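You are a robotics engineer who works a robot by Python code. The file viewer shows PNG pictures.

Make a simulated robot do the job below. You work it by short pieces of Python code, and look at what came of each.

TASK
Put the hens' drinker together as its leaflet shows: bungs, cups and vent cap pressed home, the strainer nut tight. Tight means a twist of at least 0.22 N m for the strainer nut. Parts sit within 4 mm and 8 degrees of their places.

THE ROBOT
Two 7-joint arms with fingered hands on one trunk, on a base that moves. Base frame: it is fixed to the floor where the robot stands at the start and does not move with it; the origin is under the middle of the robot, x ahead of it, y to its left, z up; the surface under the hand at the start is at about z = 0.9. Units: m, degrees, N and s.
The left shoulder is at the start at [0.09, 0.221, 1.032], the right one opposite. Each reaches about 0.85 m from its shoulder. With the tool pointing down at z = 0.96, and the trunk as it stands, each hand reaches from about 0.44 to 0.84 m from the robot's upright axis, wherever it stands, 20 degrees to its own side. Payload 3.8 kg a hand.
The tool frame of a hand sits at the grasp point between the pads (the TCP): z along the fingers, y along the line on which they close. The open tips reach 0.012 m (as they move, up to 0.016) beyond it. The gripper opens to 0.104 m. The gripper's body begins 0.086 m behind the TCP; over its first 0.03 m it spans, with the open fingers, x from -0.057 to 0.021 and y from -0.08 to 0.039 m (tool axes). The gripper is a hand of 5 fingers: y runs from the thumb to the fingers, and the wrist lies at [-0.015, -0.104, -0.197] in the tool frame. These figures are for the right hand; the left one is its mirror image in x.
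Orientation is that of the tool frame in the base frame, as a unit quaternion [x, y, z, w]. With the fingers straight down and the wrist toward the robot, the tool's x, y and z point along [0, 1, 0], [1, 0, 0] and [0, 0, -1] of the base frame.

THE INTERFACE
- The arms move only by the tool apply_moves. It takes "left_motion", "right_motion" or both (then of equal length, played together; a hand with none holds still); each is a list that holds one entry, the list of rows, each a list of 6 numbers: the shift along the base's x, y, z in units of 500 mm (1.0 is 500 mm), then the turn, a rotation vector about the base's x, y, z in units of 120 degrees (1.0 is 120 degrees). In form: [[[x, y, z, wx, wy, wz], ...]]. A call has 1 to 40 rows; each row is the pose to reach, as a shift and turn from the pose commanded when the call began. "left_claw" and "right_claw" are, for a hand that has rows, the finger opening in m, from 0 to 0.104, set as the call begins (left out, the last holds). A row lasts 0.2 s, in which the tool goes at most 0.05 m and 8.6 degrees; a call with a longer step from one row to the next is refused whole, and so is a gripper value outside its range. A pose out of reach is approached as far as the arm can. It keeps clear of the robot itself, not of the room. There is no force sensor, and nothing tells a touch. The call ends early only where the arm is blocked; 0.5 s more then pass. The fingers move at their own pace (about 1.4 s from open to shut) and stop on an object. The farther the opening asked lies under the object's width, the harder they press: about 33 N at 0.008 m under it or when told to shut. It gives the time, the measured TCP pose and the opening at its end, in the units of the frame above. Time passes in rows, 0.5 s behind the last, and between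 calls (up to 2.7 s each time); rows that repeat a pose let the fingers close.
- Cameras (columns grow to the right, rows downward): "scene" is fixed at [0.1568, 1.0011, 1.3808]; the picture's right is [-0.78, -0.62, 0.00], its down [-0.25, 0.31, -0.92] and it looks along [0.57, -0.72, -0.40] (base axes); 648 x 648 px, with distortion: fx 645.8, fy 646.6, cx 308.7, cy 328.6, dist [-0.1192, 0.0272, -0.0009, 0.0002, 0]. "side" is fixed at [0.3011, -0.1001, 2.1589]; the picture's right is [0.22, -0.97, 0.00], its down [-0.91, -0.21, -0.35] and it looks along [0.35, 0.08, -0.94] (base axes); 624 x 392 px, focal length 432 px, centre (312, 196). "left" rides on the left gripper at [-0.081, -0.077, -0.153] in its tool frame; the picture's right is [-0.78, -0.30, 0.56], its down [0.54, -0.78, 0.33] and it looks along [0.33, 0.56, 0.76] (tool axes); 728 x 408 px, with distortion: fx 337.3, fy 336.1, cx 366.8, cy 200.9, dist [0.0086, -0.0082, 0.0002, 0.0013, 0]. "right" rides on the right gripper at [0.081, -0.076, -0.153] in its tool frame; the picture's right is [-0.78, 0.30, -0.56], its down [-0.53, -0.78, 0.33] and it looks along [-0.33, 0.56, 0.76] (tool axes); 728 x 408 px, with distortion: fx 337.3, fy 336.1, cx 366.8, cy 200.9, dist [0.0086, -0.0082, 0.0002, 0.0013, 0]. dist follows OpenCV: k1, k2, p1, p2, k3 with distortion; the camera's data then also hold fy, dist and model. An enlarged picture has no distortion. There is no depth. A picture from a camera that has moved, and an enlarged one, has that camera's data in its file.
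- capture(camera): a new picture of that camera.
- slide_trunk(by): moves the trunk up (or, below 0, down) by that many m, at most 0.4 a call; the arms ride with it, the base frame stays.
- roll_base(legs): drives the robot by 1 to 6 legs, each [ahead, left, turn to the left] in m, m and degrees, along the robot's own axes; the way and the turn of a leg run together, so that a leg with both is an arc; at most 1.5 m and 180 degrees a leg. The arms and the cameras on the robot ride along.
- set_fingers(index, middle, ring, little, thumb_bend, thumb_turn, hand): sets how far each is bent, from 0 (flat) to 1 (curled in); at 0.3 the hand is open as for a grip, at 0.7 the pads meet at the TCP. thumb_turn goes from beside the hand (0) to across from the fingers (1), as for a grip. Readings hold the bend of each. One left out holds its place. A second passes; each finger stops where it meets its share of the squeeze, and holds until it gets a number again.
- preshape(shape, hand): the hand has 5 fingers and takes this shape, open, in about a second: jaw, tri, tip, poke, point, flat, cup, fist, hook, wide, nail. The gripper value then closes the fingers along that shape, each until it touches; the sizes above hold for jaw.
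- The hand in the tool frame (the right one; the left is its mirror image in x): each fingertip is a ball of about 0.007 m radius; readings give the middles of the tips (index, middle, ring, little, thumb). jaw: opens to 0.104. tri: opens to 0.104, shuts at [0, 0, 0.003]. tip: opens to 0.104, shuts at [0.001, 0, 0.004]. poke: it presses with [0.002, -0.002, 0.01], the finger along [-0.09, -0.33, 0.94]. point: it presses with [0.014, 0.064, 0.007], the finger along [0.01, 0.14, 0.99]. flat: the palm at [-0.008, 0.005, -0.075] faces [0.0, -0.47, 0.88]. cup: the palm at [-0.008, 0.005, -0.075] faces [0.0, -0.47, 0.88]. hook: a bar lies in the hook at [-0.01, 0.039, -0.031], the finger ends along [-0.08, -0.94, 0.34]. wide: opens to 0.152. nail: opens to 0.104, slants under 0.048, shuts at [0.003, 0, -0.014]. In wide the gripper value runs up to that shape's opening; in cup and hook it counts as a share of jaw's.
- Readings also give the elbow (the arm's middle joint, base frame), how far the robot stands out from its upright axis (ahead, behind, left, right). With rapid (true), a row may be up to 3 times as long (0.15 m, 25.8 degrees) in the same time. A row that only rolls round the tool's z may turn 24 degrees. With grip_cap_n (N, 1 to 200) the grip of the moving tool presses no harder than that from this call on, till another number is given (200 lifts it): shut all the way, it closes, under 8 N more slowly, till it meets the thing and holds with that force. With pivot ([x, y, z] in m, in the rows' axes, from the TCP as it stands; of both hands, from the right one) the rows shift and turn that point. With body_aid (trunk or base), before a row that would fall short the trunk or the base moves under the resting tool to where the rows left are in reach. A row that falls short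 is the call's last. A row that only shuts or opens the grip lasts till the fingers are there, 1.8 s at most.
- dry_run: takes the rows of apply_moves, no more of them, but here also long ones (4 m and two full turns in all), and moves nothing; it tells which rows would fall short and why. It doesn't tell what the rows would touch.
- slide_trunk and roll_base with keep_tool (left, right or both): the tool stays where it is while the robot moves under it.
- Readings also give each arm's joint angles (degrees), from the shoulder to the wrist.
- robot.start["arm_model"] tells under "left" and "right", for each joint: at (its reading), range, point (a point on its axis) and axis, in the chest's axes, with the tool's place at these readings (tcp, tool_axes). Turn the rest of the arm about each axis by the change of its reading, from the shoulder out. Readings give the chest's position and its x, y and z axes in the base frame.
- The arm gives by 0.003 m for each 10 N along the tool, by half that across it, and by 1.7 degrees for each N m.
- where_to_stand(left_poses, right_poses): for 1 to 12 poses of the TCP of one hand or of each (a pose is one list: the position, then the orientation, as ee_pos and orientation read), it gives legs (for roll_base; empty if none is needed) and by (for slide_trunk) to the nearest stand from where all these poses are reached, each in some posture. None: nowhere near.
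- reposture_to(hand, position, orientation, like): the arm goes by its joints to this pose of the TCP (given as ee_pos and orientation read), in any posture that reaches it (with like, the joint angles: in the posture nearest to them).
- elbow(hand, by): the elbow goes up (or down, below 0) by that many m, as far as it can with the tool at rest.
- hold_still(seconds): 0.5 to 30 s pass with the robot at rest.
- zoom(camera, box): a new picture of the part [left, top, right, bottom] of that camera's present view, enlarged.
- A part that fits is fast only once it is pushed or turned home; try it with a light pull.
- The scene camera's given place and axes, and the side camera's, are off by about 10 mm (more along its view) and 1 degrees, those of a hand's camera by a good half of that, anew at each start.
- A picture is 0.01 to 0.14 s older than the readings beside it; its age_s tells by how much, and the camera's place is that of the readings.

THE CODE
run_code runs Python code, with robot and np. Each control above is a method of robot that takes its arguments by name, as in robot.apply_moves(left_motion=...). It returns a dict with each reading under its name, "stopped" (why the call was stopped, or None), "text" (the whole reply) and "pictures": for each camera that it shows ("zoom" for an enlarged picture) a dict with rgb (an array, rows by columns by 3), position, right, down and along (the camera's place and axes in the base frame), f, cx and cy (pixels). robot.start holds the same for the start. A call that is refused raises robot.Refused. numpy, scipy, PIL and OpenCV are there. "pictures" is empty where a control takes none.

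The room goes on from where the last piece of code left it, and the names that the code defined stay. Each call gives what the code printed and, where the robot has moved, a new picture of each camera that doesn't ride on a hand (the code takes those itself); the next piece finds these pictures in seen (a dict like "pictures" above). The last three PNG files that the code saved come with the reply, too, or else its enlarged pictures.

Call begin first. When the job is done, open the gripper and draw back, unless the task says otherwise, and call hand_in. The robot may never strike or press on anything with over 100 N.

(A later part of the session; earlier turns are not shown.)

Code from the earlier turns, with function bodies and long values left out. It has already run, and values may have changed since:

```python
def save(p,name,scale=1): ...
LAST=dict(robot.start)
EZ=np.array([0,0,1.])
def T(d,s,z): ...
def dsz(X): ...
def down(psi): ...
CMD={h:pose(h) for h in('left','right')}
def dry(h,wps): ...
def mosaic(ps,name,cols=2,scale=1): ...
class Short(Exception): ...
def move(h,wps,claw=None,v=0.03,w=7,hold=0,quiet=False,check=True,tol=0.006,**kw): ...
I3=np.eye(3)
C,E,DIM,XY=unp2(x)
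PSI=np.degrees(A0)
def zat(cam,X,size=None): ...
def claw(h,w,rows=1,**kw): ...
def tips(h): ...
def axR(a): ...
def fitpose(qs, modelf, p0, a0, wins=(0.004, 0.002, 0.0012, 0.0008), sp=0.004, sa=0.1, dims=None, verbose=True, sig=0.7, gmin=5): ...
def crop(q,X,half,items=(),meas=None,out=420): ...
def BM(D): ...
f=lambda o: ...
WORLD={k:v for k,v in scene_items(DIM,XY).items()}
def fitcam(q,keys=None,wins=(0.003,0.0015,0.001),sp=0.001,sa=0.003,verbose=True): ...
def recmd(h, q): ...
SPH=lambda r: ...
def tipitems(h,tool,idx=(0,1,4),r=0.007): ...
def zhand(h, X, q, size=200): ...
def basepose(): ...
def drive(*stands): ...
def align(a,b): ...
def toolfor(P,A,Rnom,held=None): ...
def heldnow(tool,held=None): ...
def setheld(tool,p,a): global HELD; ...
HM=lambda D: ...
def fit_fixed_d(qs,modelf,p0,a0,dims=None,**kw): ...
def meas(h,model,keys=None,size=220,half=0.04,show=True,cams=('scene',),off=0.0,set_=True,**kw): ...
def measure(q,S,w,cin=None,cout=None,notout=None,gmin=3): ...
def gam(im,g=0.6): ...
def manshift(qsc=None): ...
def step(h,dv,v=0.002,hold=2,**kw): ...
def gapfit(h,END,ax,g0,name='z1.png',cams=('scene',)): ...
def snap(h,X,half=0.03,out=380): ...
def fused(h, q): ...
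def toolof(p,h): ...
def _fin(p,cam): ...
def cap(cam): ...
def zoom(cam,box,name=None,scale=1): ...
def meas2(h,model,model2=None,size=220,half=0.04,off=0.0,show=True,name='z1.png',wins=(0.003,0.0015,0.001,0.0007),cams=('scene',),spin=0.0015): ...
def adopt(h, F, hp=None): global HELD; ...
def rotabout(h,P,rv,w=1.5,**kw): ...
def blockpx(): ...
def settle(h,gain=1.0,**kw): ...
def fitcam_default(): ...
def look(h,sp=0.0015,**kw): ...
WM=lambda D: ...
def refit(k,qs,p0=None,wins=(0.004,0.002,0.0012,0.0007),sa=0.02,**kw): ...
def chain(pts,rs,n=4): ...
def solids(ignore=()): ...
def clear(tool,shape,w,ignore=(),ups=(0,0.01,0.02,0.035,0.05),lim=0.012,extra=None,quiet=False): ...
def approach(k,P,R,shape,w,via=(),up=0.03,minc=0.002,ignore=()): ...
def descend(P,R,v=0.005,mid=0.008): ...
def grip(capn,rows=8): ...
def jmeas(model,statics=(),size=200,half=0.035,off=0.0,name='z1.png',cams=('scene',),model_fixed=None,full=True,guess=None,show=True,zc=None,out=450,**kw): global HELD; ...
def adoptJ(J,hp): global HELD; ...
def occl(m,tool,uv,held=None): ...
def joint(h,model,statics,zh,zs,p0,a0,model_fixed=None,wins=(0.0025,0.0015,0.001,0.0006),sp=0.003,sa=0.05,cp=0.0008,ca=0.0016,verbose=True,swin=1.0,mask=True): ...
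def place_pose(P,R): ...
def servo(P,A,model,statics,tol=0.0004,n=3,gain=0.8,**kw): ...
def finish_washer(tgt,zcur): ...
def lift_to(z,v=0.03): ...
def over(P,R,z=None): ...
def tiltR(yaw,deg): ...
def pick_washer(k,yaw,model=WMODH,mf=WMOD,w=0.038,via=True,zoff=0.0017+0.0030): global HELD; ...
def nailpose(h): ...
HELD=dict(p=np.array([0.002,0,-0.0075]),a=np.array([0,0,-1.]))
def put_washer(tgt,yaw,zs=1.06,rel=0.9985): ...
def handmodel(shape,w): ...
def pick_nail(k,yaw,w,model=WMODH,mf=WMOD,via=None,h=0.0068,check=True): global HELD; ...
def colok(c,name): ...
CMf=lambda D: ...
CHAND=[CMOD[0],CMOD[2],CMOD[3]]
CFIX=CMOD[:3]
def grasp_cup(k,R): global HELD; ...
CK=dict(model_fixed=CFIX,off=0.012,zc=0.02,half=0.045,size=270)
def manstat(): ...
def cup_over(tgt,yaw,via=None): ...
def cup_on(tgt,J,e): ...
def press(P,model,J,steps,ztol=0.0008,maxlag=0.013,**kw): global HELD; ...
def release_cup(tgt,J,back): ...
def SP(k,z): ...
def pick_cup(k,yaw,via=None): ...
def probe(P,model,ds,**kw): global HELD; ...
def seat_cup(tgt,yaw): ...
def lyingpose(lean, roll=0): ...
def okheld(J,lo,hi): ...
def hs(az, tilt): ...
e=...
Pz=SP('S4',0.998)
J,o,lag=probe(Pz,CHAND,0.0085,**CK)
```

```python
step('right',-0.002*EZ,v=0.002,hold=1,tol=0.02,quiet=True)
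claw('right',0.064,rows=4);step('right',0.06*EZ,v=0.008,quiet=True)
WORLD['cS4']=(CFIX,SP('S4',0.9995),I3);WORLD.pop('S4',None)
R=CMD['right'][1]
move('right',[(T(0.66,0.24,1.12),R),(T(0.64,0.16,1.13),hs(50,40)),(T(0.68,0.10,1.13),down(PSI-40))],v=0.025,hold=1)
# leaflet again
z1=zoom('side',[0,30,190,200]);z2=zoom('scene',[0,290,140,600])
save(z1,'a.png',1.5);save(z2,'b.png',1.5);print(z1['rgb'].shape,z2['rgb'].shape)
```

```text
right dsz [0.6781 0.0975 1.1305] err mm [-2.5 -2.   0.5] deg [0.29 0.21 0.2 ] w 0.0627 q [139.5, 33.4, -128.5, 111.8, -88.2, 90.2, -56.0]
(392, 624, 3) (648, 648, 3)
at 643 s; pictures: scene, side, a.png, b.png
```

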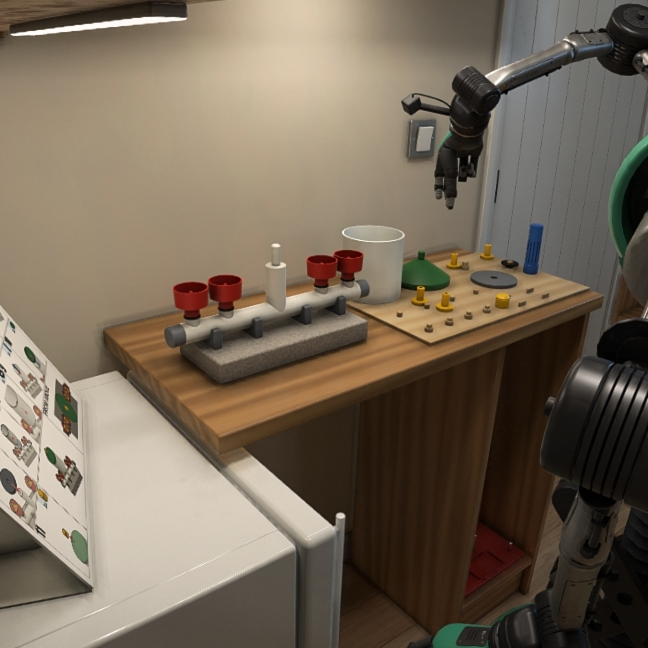

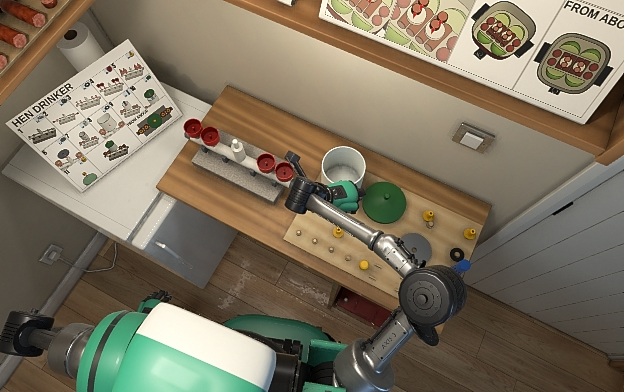

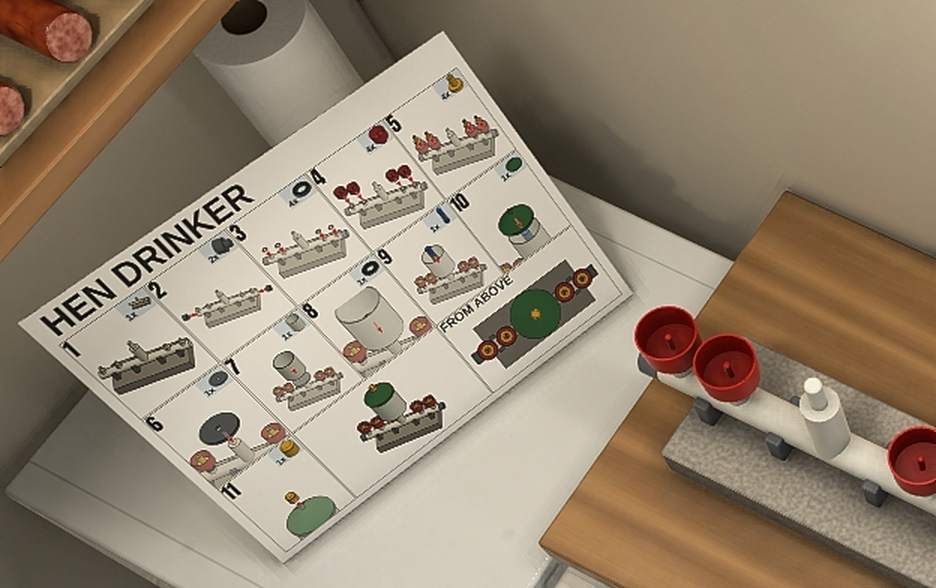

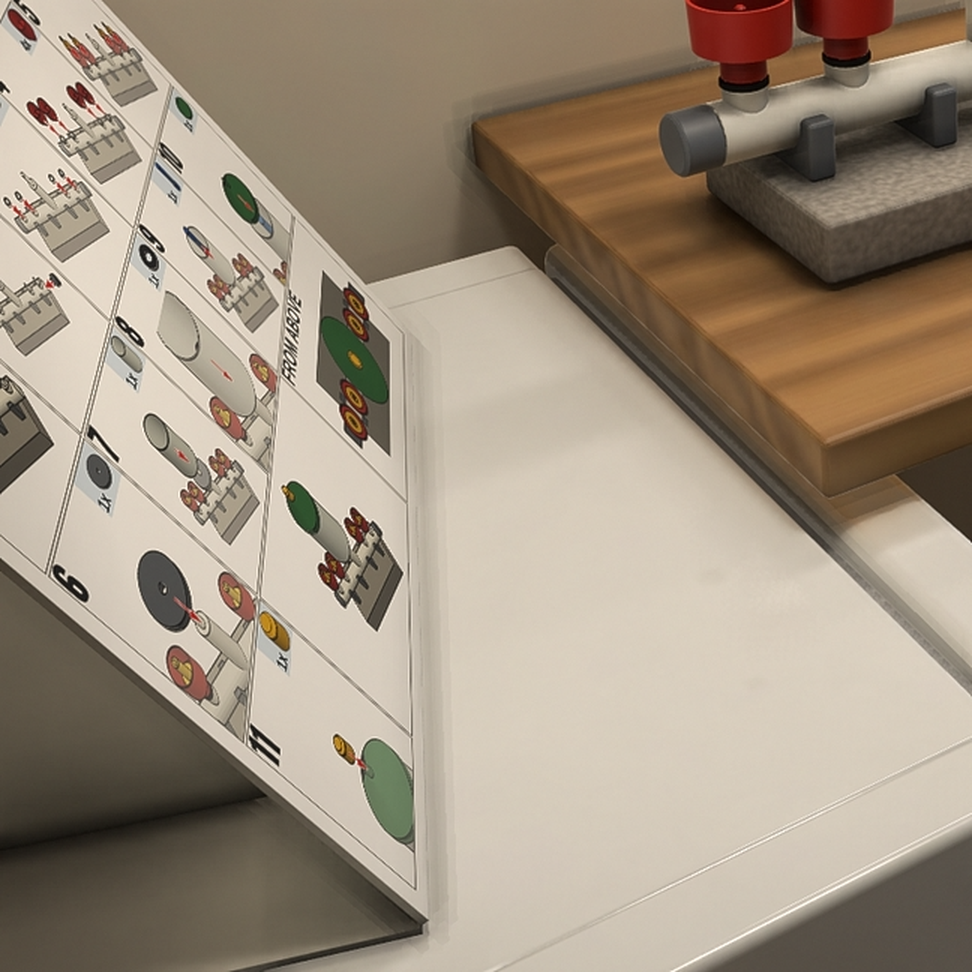

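```python
FM=WORLD['F3'][0];print(FM)
for k in('F1','F2','F3','F4'):
    print(k,dsz(WORLD[k][1]))
    for yaw in (15,0,-20,-40,-60):
        P=WORLD[k][1]+(0.027+0.0036)*EZ
        print('  ',yaw,clear((P,down(PSI+yaw)),'tri',0.032,[k],lim=0.02), dry('right',[over(P,down(PSI+yaw),1.1),(P,down(PSI+yaw))])[:60] if k in('F3','F4') else '')
for yaw in (15,0,-20,-40,-60):
    for t in ('S3','S4'):
        P=SP(t,0.9995+0.0192+0.0306)
        print(t,yaw,clear((P,down(PSI+yaw)),'tri',0.024,['c'+t],lim=0.02),dry('right',[over(P,down(PSI+yaw),1.15),(P,down(PSI+yaw))])[:60])
```

```text
[([(np.float64(0.016698494425575614), 0), (np.float64(0.016698494425575614), np.float64(0.00761583622930162))], 'yellow', None, 'yellow'), ([(np.float64(0.007253716060213007), np.float64(0.00761583622930162)), (np.float64(0.007253716060213007), np.float64(0.03385996624111673))], 'yellow', None, 'yellow'), ([(np.float64(0.0035181095220184746), np.float64(0.03385996624111673))], None, 'yellow', None)]
F1 [0.7208 0.1    0.9091]
   15 {'F2': (9.7, 'thumb'), 'T': (1.1, 'index'), 'peg0': (9.8, 'thumb')} 
   0 {'F2': (12.9, 'thumb'), 'T': (2.0, 'index'), 'peg0': (7.1, 'thumb')} 
   -20 {'T': (8.8, 'index'), 'peg0': (7.1, 'thumb')} 
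   -40 {'T': (18.4, 'index'), 'peg0': (9.0, 'thumb')} 
   -60 {'peg0': (14.9, 'thumb')} 
F2 [0.6694 0.0826 0.9091]
   15 {'F1': (11.3, 'index'), 'peg0': (9.3, 'index'), 'peg7': (19.8, 'thumb')} 
   0 {'F1': (9.9, 'index'), 'peg0': (11.3, 'index'), 'peg7': (19.4, 'thumb')} 
   -20 {'F1': (14.4, 'index'), 'peg0': (16.7, 'index')} 
   -40 {} 
   -60 {} 
F3 [ 0.8425 -0.1395  0.9091]
   15 {'peg2': (2.1, 'thumb')} every row is in reach
right fingertips at the last pose, as 
   0 {'peg2': (4.5, 'thumb')} every row is in reach
right fingertips at the last pose, as 
   -20 {'peg2': (9.7, 'thumb')} every row is in reach
right fingertips at the last pose, as 
   -40 {'peg2': (15.4, 'thumb')} every row is in reach
right fingertips at the last pose, as 
   -60 {'peg2': (13.4, 'middle')} every row is in reach
right fingertips at the last pose, as 
F4 [ 0.8474 -0.2703  0.9091]
   15 {} right hand would fall short: row 1, 2 (row 1: joint 7 at its
   0 {} every row is in reach
right fingertips at the last pose, as 
   -20 {} every row is in reach
right fingertips at the last pose, as 
   -40 {} every row is in reach
right fingertips at the last pose, as 
   -60 {} every row is in reach
right fingertips at the last pose, as 
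S3 15 {} every row is in reach
right fingertips at the last pose, as 
S4 15 {'cS3': (15.7, 'index')} every row is in reach
right fingertips at the last pose, as 
S3 0 {} every row is in reach
right fingertips at the last pose, as 
S4 0 {} every row is in reach
right fingertips at the last pose, as 
S3 -20 {'cS4': (14.0, 'middle')} every row is in reach
right fingertips at the last pose, as 
S4 -20 {} every row is in reach
right fingertips at the last pose, as 
S3 -40 {'cS4': (8.3, 'middle')} every row is in reach
right fingertips at the last pose, as 
S4 -40 {'cS3': (16.2, 'thumb')} every row is in reach
right fingertips at the last pose, as 
S3 -60 {'cS4': (5.1, 'middle')} right hand would fall short: row 1, 2 (row 1: joint 2, 6 at 
S4 -60 {'cS3': (10.2, 'thumb')} every row is in reach
right fingertips at the last pose, as
at 643 s; pictures: scene, side
```

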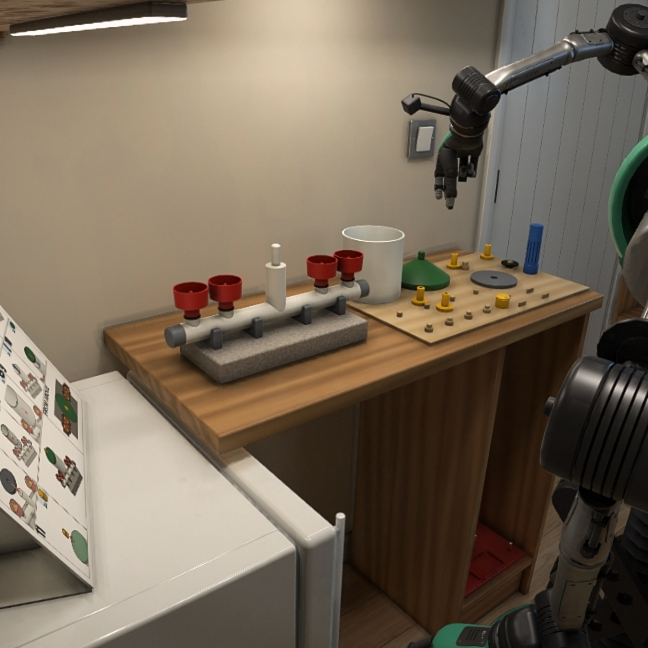

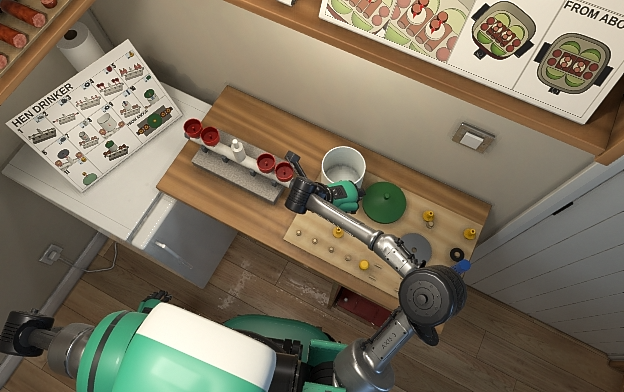

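```python
def pick_float(k,yaw,via=None,hg=0.026,capn=7):
    global HELD
    R=down(PSI+yaw);P=WORLD[k][1]+(hg+0.0036)*EZ
    q=approach(k,P,R,'tri',0.030,via=via if via is not None else [lift_to(1.12),over(P,R,1.12)],up=0.03)
    F=refit(k,[zhand('right',WORLD[k][1]+0.015*EZ,q,160),zat('scene',WORLD[k][1]+0.015*EZ)],sp=np.array([0.002,0.002,0.0002]),sa=0.003,wins=(0.002,0.001,0.0006),verbose=False)
    P=WORLD[k][1]+(hg+0.0036)*EZ;print((tips('right')[[0,1,4]]*1000).round(1).tolist())
    q=descend(P,R,mid=0.008)
    o=q['tool'][0]-P
    if np.linalg.norm(o)>0.0012:
        step('right',-0.7*o,v=0.001,hold=3,quiet=True);q=look('right',verbose=False);print('off',(dsz(q['tool'][0]-P)*1000).round(1))
    grip(capn,rows=9)
    HELD=dict(p=np.array([0,0.0,hg+0.0036]),a=np.array([0,0,-1.]));WORLD.pop(k)
    step('right',0.012*EZ,v=0.003,hold=4,quiet=True)
    J,hp=jmeas(FM,model_fixed=FM,sa=0.08,off=0.015,half=0.035,size=200,name='z2.png',out=400,wins=(0.004,0.002,0.001,0.0006));adoptJ(J,hp)
    print('w',LAST['right_gripper_width'])
pick_float('F3',-20)
```

```text
clear {'peg2': (8.8, 'thumb')}
cam n 116 med 0.21 tool dsz [ 0.8388 -0.1419  0.9674] vs cmd mm [-3.6 -2.4 -1.3] deg [ 0.15 -0.07  0.24]
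F3 moved [-0.  -0.3 -0.1]
[[7.9, 22.2, 4.0], [-7.5, 22.1, 3.8], [0.9, -22.2, 3.3]]
cam n 107 med 0.29 tool dsz [ 0.8436 -0.1391  0.947 ] vs cmd mm [1.2 0.8 0.4] deg [ 0.16  0.01 -0.26]
cam n 105 med 0.27 tool dsz [ 0.8426 -0.1409  0.9383] vs cmd mm [ 0.2 -1.1 -0.3] deg [-0.13 -0.36  0.25]
at grasp, off mm [ 0.2 -1.1 -0.3]
width 0.003 [[9.3, 9.0, 4.3], [-9.1, 9.4, 4.2], [0.1, -12.0, 3.2]]
J [ 0.8439 -0.1404  0.9214] [-0.003  0.001  1.   ] n [131, 61, 86] 50 med 0.7 0.21 sd [0.19 0.29 0.18] cam [ 0.2  0.3 -0. ] inh [ 0.9  0.4 28.5] [ 0.001  0.003 -1.   ]
w 0.004
at 657 s; pictures: scene, side, z2.png
```

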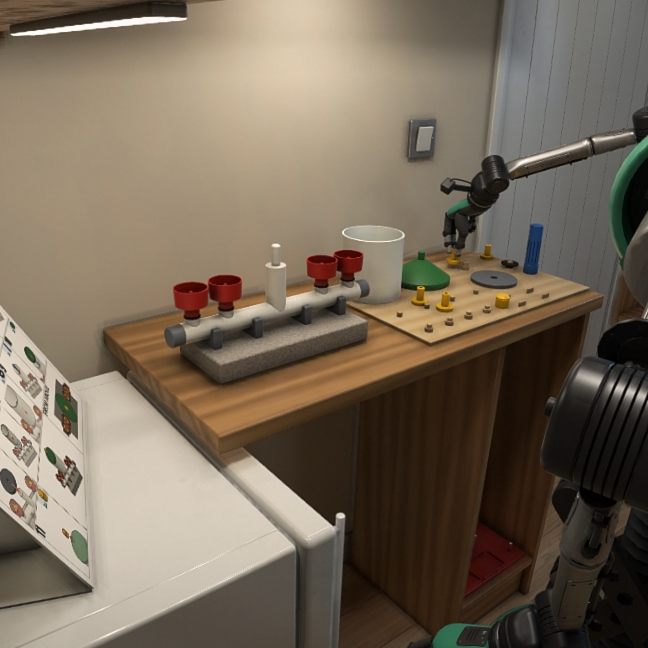

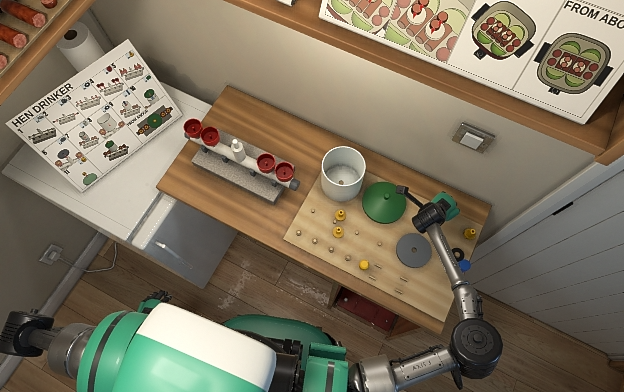

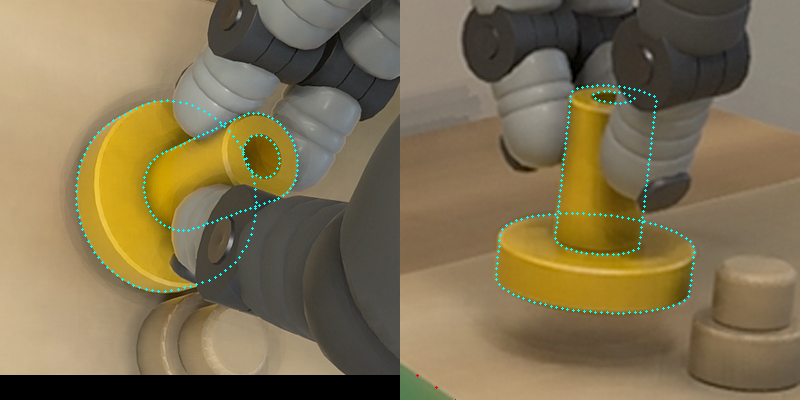

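```python
ZC=0.9995
FK=dict(model_fixed=FM,off=0.008,zc=0.01,half=0.04,size=240)
def float_over(tgt,yaw,zt=1.12):
    Rn=down(PSI+yaw);tp=toolfor(SP(tgt,ZC+0.047),EZ,Rn);print(clear(toolfor(SP(tgt,ZC+0.02),EZ,Rn),'tri',0.02,['c'+tgt,'w'+tgt]))
    move('right',[lift_to(zt),over(*tp,zt),(tp[0]+0.02*EZ,tp[1])],v=0.02,w=4,hold=1,quiet=True)
    if LAST['right_gripper_width']<0.002: raise Short('lost?')
    move('right',tp,v=0.004,hold=5,quiet=True)
    J,hp=jmeas(FM,manstat(),sa=0.05,name='z1.png',wins=(0.004,0.002,0.001,0.0006),**FK);adoptJ(J,hp)
    step('right',SP(tgt,ZC+0.041)-J[0],v=0.002,hold=4,quiet=True)
    J,e=servo(SP(tgt,ZC+0.041),EZ,FM,manstat(),sa=0.02,name='z2.png',tol=0.0005,n=4,gain=0.6,wins=(0.003,0.002,0.001,0.0006),**FK)
    return J,e
J,e=float_over('S3',-12)
```

```text
{}
J [0.7262 0.3524 1.0464] [ 0.033 -0.005  0.999] n [136, 65, 97] 441 med 0.54 0.38 sd [0.13 0.16 0.14] cam [ 0.1  0.8 -0.2] inh [ 0.7  0.2 28.2] [ 0.004  0.033 -0.999]
J [0.7252 0.3504 1.0428] [0.024 0.006 1.   ] n [129, 66, 57] 432 med 0.75 0.38 sd [0.14 0.19 0.24] cam [ 0.2  0.8 -0.4] inh [ 1.2 -0.5 26.3] [ 0.012  0.024 -1.   ]
   offset mm [-1.03 -0.36  2.28] tilt 1.4
J [0.7256 0.3505 1.0405] [0.025 0.008 1.   ] n [121, 64, 46] 410 med 0.81 0.35 sd [0.18 0.27 0.47] cam [-0.1 -0.  -1.1] inh [ 1.  -0.3 26.7] [ 0.014  0.024 -1.   ]
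   offset mm [-0.57 -0.25  0.01] tilt 1.5
J [0.7255 0.3506 1.0408] [0.024 0.009 1.   ] n [125, 66, 46] 417 med 0.79 0.34 sd [0.17 0.24 0.38] cam [-0.1 -0.  -1.1] inh [ 1.1 -0.4 26.5] [ 0.016  0.023 -1.   ]
   offset mm [-0.66 -0.18  0.29] tilt 1.5
J [0.7264 0.3513 1.0396] [0.029 0.006 1.   ] n [124, 65, 44] 395 med 0.75 0.32 sd [0.17 0.24 0.4 ] cam [ 1.3  1.  -0.8] inh [ 0.8 -0.1 27.3] [ 0.013  0.028 -1.   ]
   offset mm [ 0.21  0.51 -0.95] tilt 1.7
at 672 s; pictures: scene, side, z1.png, z2.png
```

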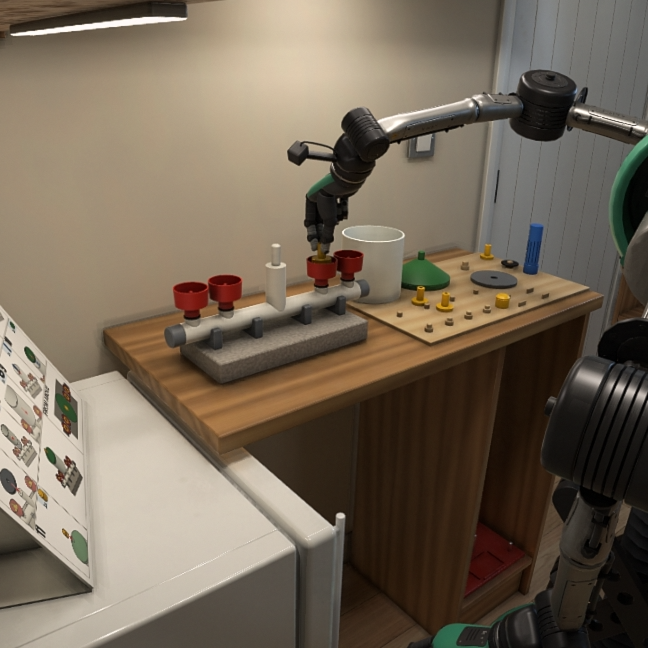

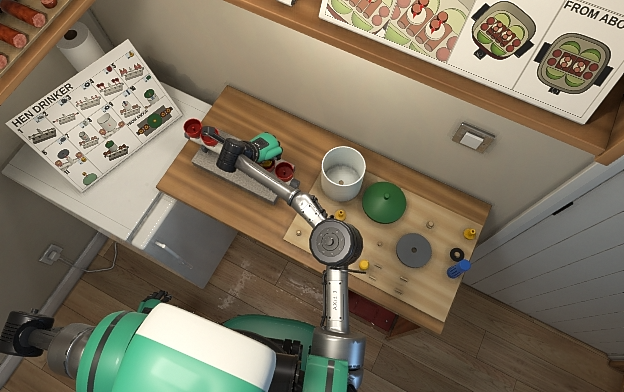

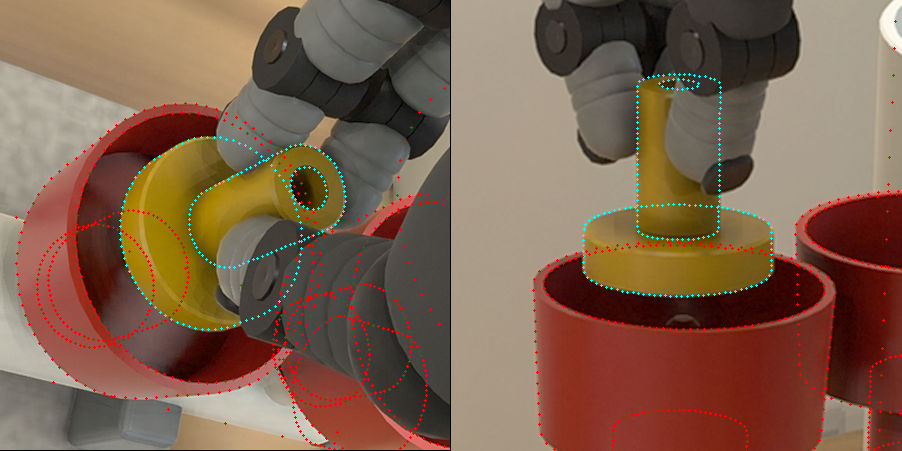

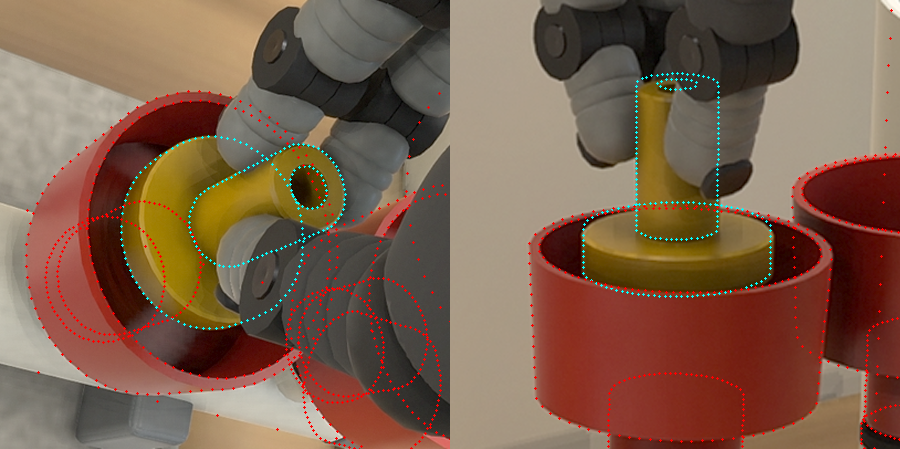

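```python
FM2=[([(DIM['fr'],DIM['ft'])],'yellow',None,None),FM[1],FM[2]]
FM2=[([(DIM['fr'],DIM['ft']-0.001),(DIM['fr'],DIM['ft'])],'yellow',None,None),FM[1],FM[2]]
o=J[0]-SP('S3',1.0);o[2]=0
step('right',-0.5*o-0.009*EZ,v=0.001,hold=3,quiet=True)
q=look('right');print('lag',dsz(q['tool'][0]-CMD['right'][0])*1000)
Hh=dict(p=np.array([0.0007,0.0002,0.0282]),a=np.array([0.004,0.03,-1.]))
p,a=heldnow(q['tool'],Hh);print(dsz(p-SP('S3',ZC))*1000)
qs=[zhand('right',p+0.01*EZ,q,240),zat('scene',p+0.01*EZ)]
mosaic([gam(crop(z,p+0.01*EZ,0.04,[(FM,p,axR(a))],None,450),0.7) for z in qs],'z1.png')
```

```text
cam n 352 med 0.3 tool dsz [0.7272 0.3495 1.0579] vs cmd mm [ 0.9 -0.7  0.1] deg [ 0.03  0.   -0.03]
lag [ 0.9296 -0.7072  0.125 ]
[ 1.3413 -0.6495 30.2496]
at 675 s; pictures: scene, side, z1.png
```

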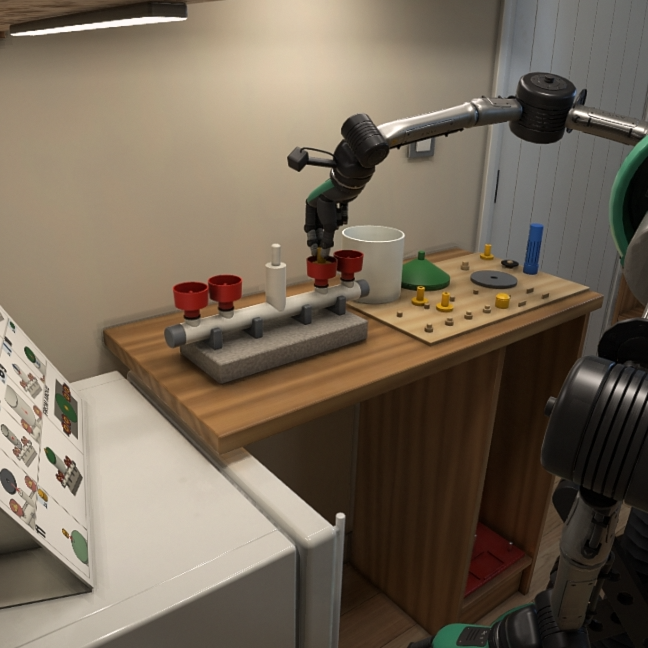

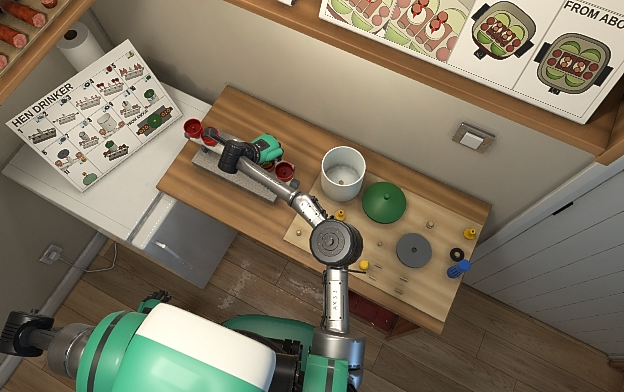

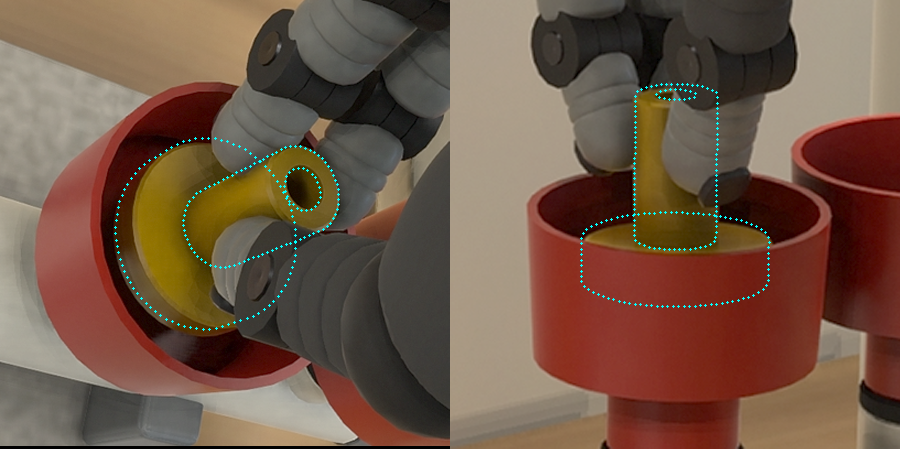

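```python
step('right',-0.0075*EZ,v=0.0015,hold=3,quiet=True)
q=look('right');print('lag',dsz(q['tool'][0]-CMD['right'][0])*1000)
claw('right',0.014,rows=3);print(tips('right')[[0,1,4]]*1000)
step('right',0.008*EZ,v=0.002,hold=0,quiet=True);claw('right',0.024,rows=2)
step('right',0.04*EZ,v=0.008,hold=3,quiet=True)
def chk_float(tgt,name='z1.png'):
    q=look('right',verbose=False);p=SP(tgt,ZC+0.0192)
    qs=[zhand('right',p+0.015*EZ,q,200),zat('scene',p+0.015*EZ)]
    F=fitpose(qs,FM2[1:],p,EZ,sa=0.03,wins=(0.004,0.002,0.001,0.0006));print('float rel. cup mm',dsz(F[0]-SP(tgt,ZC))*1000)
    mosaic([gam(crop(z,p+0.015*EZ,0.04,[(FM,F[0],axR(F[1]))],None,450),0.7) for z in qs],name)
    WORLD['f'+tgt]=(FM2[1:],F[0],I3)
chk_float('S3')
```

```text
cam n 344 med 0.3 tool dsz [0.7266 0.3499 1.0514] vs cmd mm [ 0.4 -0.2  1. ] deg [ 0.06 -0.08 -0.02]
lag [ 0.361  -0.224   1.0459]
[[  7.9  14.1   4. ]
 [ -9.1  13.4   3.9]
 [ -0.6 -15.2   3. ]]
fit dsz [0.7272 0.3492 1.0182] axis [-0.0072  0.0364  0.9993] n [105, 54] med 0.64 sd mm [0.16 0.22 0.11] deg [0.4 0.4] {}
float rel. cup mm [ 1.0015 -1.5457 18.7089]
at 682 s; pictures: scene, side, z1.png
```

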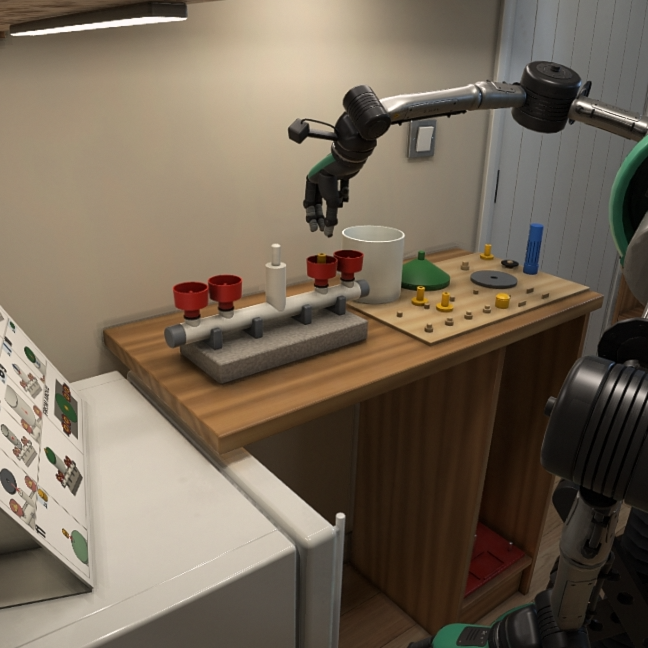

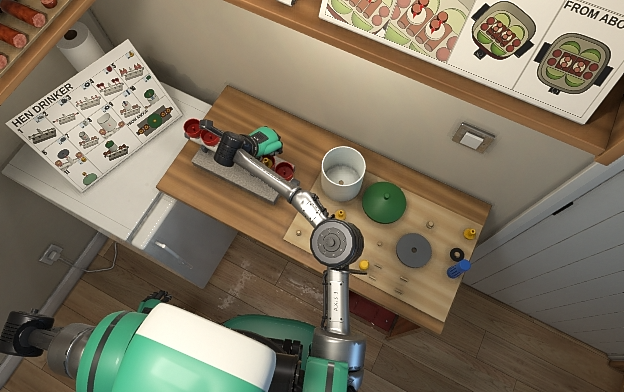

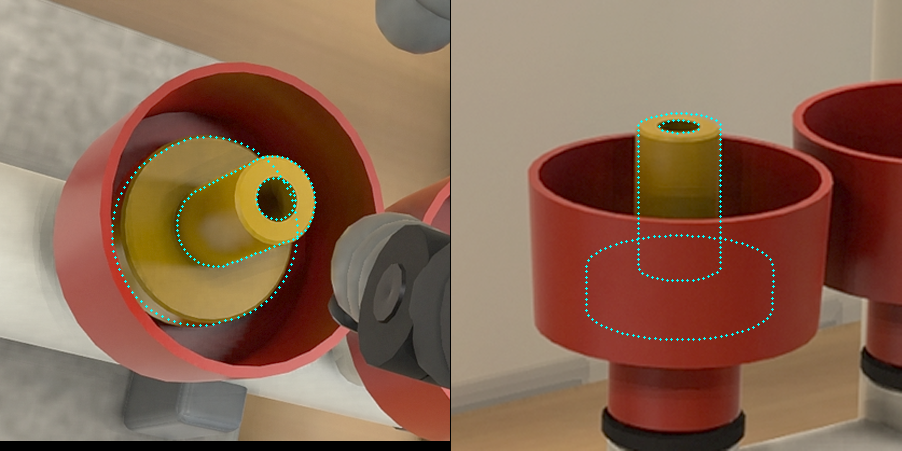

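```python
FTOP=[([(DIM['fs'],0.027),(DIM['fs'],DIM['fz'])],'yellow',None,'yellow')]
WORLD['fS3']=(FTOP,SP('S3',ZC+0.0188),I3)
def float_over(tgt,yaw,zt=1.12):
    Rn=down(PSI+yaw);tp=toolfor(SP(tgt,ZC+0.047),EZ,Rn);print(clear(toolfor(SP(tgt,ZC+0.02),EZ,Rn),'tri',0.02,['c'+tgt,'w'+tgt]))
    move('right',[lift_to(zt),over(*tp,zt),(tp[0]+0.02*EZ,tp[1])],v=0.02,w=4,hold=1,quiet=True)
    if LAST['right_gripper_width']<0.002: raise Short('lost?')
    move('right',tp,v=0.004,hold=5,quiet=True)
    J,e=servo(SP(tgt,ZC+0.0465),EZ,FM,manstat(),sa=0.03,name='z2.png',tol=0.0006,n=4,gain=0.6,wins=(0.004,0.002,0.001,0.0006),**FK)
    return J,e
def float_on(tgt,J,e):
    o=J[0]-SP(tgt,1.0);o[2]=0
    if e>0.0012: raise Short('not centred')
    step('right',-0.5*o-(J[0][2]-ZC-0.031)*EZ,v=0.0012,hold=3,quiet=True)
    q=look('right',verbose=False);lag=dsz(q['tool'][0]-CMD['right'][0])*1000
    p,a=heldnow(q['tool']);print('lag',lag,'pred',dsz(p-SP(tgt,ZC))*1000)
    qs=[zhand('right',p+0.01*EZ,q,240),zat('scene',p+0.01*EZ)]
    F=fitpose(qs,FM2[1:],p,a,sa=0.05,wins=(0.004,0.002,0.001,0.0006));o=dsz(F[0]-SP(tgt,ZC))*1000;print('float rel. cup mm',o)
    mosaic([gam(crop(z,p+0.01*EZ,0.04,[(FM,p,axR(a))],None,450),0.7) for z in qs],'z3.png')
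    if o[2]>33.5 or lag[2]>2.5 or F[1][2]<0.995: raise Short('not on the pin')
def float_release(tgt):
    step('right',-0.009*EZ,v=0.0015,hold=3,quiet=True)
    claw('right',0.014,rows=3)
    step('right',0.008*EZ,v=0.002,hold=0,quiet=True);claw('right',0.024,rows=2)
    step('right',0.04*EZ,v=0.008,hold=3,quiet=True)
    chk_float(tgt);WORLD['f'+tgt]=(FTOP,SP(tgt,ZC+0.0188),I3)
pick_float('F4',-15,via=[lift_to(1.13),over(WORLD['F4'][1],down(PSI-15),1.13)])
assert LAST['right_gripper_width']>0.002
J,e=float_over('S4',-10,zt=1.12)
```

```text
clear {}
cam n 89 med 0.3 tool dsz [ 0.8468 -0.2719  0.9686] vs cmd mm [-0.6 -1.6 -0.1] deg [-0.24  0.21  0.08]
F4 moved [-0.1  0.  -0.1]
[[7.9, 21.6, 3.9], [-8.8, 22.1, 3.7], [0.2, -23.3, 3.6]]
cam n 85 med 0.24 tool dsz [ 0.8479 -0.2698  0.9465] vs cmd mm [ 0.7  0.5 -0.1] deg [ 0.06 -0.23  0.02]
cam n 84 med 0.22 tool dsz [ 0.8476 -0.27    0.9383] vs cmd mm [ 0.4  0.3 -0.3] deg [ 0.03 -0.11 -0.02]
at grasp, off mm [ 0.4  0.3 -0.3]
width 0.0051 [[9.4, 8.1, 5.0], [-7.5, 9.7, 3.7], [0.0, -11.6, 3.5]]
J [ 0.8476 -0.2696  0.9228] [ 0.017 -0.057  0.998] n [127, 62, 72] 43 med 0.68 0.16 sd [0.21 0.31 0.24] cam [-0.7  0.   0.2] inh [ 0.7  0.1 28.5] [-0.049  0.033 -0.998]
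w 0.0051
{}
J [0.7264 0.2906 1.0461] [0.005 0.023 1.   ] n [123, 61, 88] 608 med 0.66 0.39 sd [0.14 0.17 0.14] cam [ 0.9  1.2 -0.4] inh [-0.  -0.1 27.7] [-0.025  0.032 -0.999]
   offset mm [ 0.21 -0.1   0.13] tilt 1.4
at 708 s; pictures: scene, side, z2.png
```

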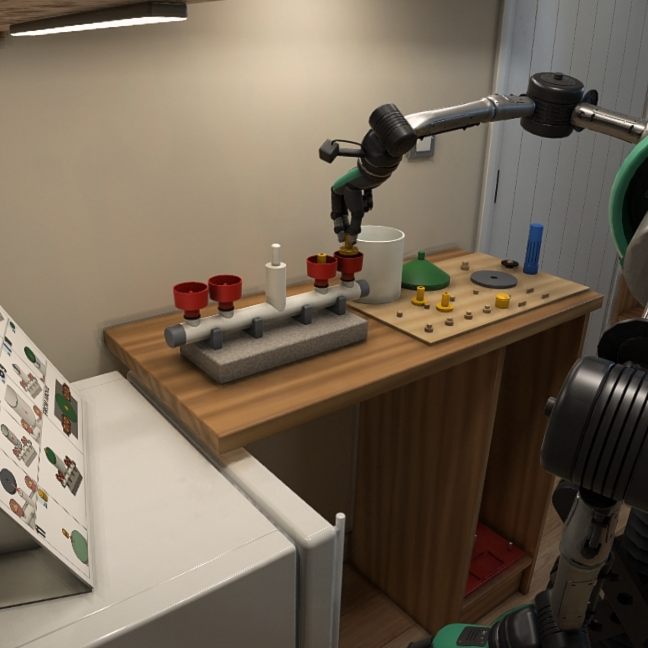

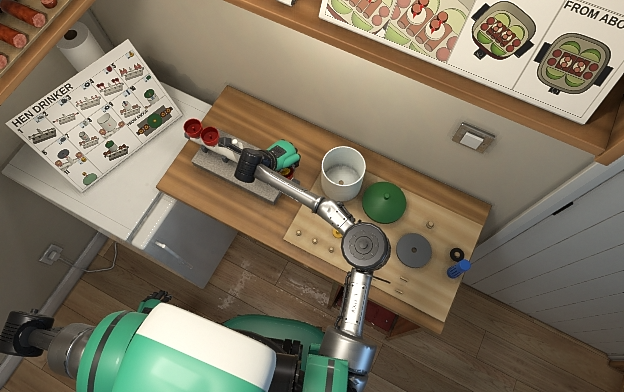

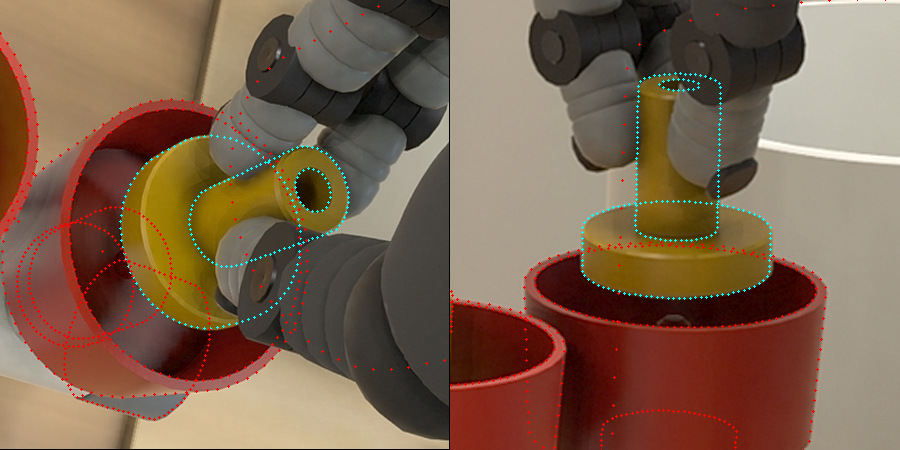

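```python
float_on('S4',J,e);float_release('S4')
```

```text
lag [ 0.2323 -0.5326  0.8098] pred [ 0.3171 -0.56   31.8083]
fit dsz [0.729  0.2885 1.0292] axis [-0.0537  0.0083  0.9985] n [84, 25] med 1.04 sd mm [0.25 0.34 0.21] deg [0.5 0.5] {}
float rel. cup mm [ 2.8004 -2.2365 29.6842]
fit dsz [0.7265 0.2897 1.0183] axis [-0.009   0.0351  0.9993] n [108, 43] med 0.74 sd mm [0.15 0.22 0.14] deg [0.4 0.3] {}
float rel. cup mm [ 0.324  -1.0217 18.8157]
at 719 s; pictures: scene, side, z3.png, z1.png
```

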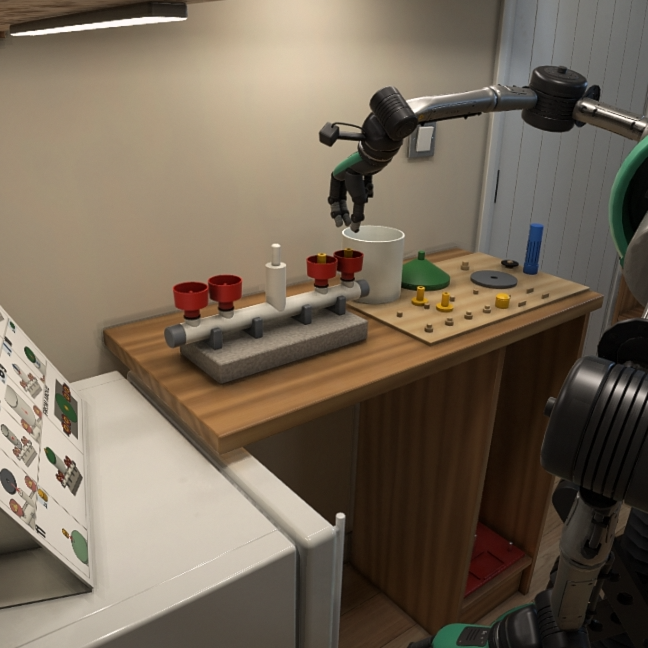

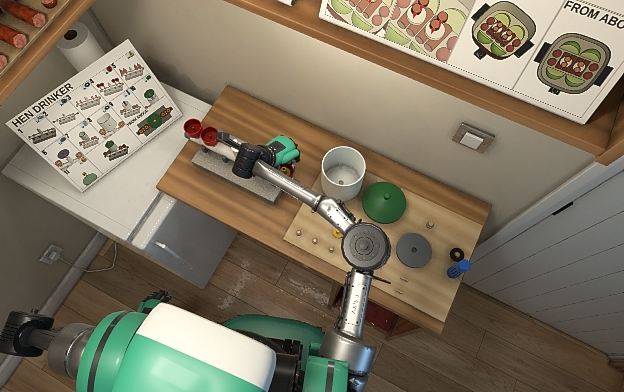

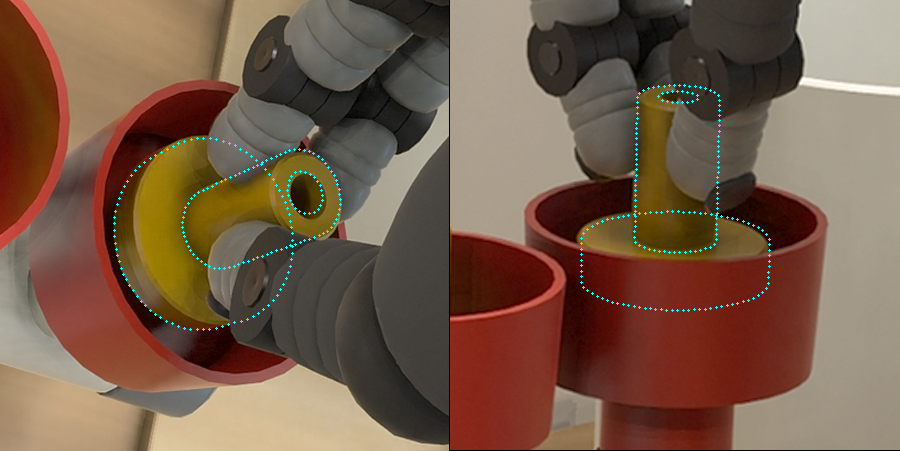

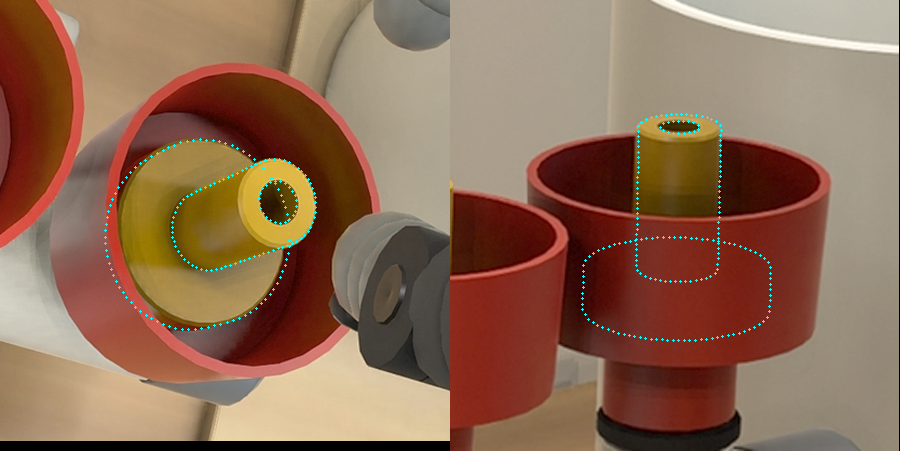

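```python
move('right',[lift_to(1.17),(T(0.68,0.1,1.17),down(PSI-30))],v=0.03,hold=1)
drive((0.12,0.14,22),(0.10,0.37,30))
for k,t,yaw,y2 in(('F2','S1',-35,-5),('F1','S2',-45,-5)):
    P=WORLD[k][1]+0.03*EZ;Q=SP(t,1.048)
    print(dry('right',[over(P,down(PSI+yaw),1.15),(P,down(PSI+yaw)),over(P,down(PSI+yaw),1.15),over(Q,down(PSI+y2),1.15),(Q,down(PSI+y2))])[:200])
```

```text
right dsz [0.6808 0.1016 1.1711] err mm [1.2 1.3 1.1] deg [-0.19  0.17  0.32] w 0.0233 q [125.1, 43.5, -105.1, 112.1, -100.1, 103.4, -69.4]
base d,s [0.1027 0.37  ] rel 29.7 right [0.5961 0.4385 1.1727] left [0.0582 0.7585 0.6223]
every row is in reach
right fingertips at the last pose, as now bent (base frame): [[0.879, 0.397, 1.043], [0.873, 0.38, 1.043], [0.843, 0.374, 1.102], [0.838, 0.364, 1.109], [0.84, 0.402, 1.044]]
every row is in reach
right fingertips at the last pose, as now bent (base frame): [[0.864, 0.339, 1.043], [0.858, 0.322, 1.043], [0.828, 0.316, 1.102], [0.822, 0.306, 1.109], [0.824, 0.344, 1.044]]
at 725 s; pictures: scene, side
```

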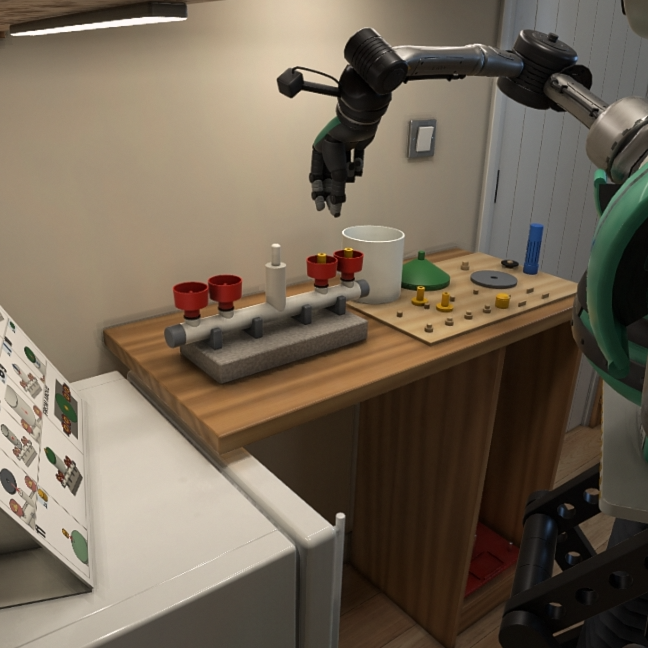

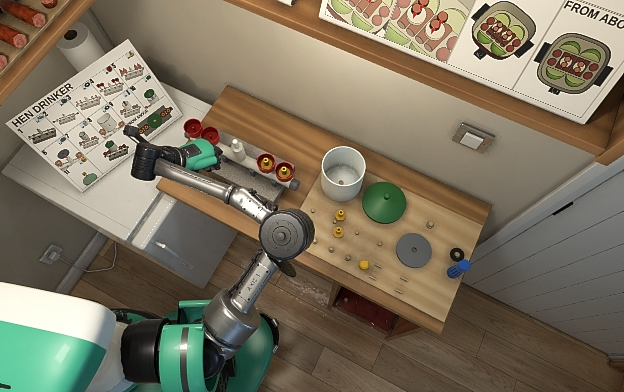

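```python
pick_float('F2',-30,via=[lift_to(1.16),over(WORLD['F2'][1],down(PSI-30),1.15)])
assert LAST['right_gripper_width']>0.002
J,e=float_over('S1',-3,zt=1.15)
```

```text
clear {}
cam n 266 med 0.36 tool dsz [0.6689 0.0843 0.9678] vs cmd mm [-0.5  1.8 -0.9] deg [ 0.2  -0.06  0.1 ]
F2 moved [ 0.  -0.1 -0.1]
[[9.1, 22.4, 3.5], [-9.1, 21.5, 3.9], [0.0, -22.4, 3.4]]
cam n 263 med 0.37 tool dsz [0.6698 0.0815 0.9458] vs cmd mm [ 0.4 -0.9 -0.8] deg [ 0.25 -0.07  0.12]
cam n 259 med 0.43 tool dsz [0.6696 0.0827 0.9393] vs cmd mm [0.2 0.2 0.7] deg [-0.46 -0.13  0.09]
at grasp, off mm [0.2 0.2 0.7]
width 0.006 [[8.7, 9.0, 3.1], [-8.8, 7.8, 3.8], [0.1, -12.8, 2.6]]
J [0.6698 0.0822 0.9209] [0.021 0.014 1.   ] n [133, 65, 102] 189 med 0.54 0.44 sd [0.15 0.26 0.15] cam [-0.9 -0.4 -0.7] inh [ 0.  -0.4 29.7] [ 0.016  0.017 -1.   ]
w 0.006
{}
J [0.7259 0.6046 1.0465] [ 0.006 -0.033  0.999] n [124, 66, 113] 445 med 0.62 0.42 sd [0.15 0.14 0.12] cam [ 0.9 -0.8 -0.6] inh [ 0.3 -0.2 29.7] [-0.012  0.024 -1.   ]
   offset mm [-0.34  1.65  0.53] tilt 1.9
J [0.7268 0.6041 1.0461] [ 0.007 -0.034  0.999] n [124, 66, 113] 448 med 0.61 0.39 sd [0.15 0.14 0.12] cam [1.3 0.4 1.4] inh [ 0.4 -0.3 29.5] [-0.013  0.024 -1.   ]
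   offset mm [0.59 1.19 0.15] tilt 2.0
J [0.726  0.6032 1.046 ] [ 0.012 -0.015  1.   ] n [124, 66, 112] 448 med 0.63 0.41 sd [0.15 0.14 0.12] cam [ 1.3  0.7 -0.4] inh [ 0.1 -0.5 29.4] [ 0.007  0.03  -1.   ]
   offset mm [-0.17  0.23  0.04] tilt 1.1
at 752 s; pictures: scene, side, z2.png
```

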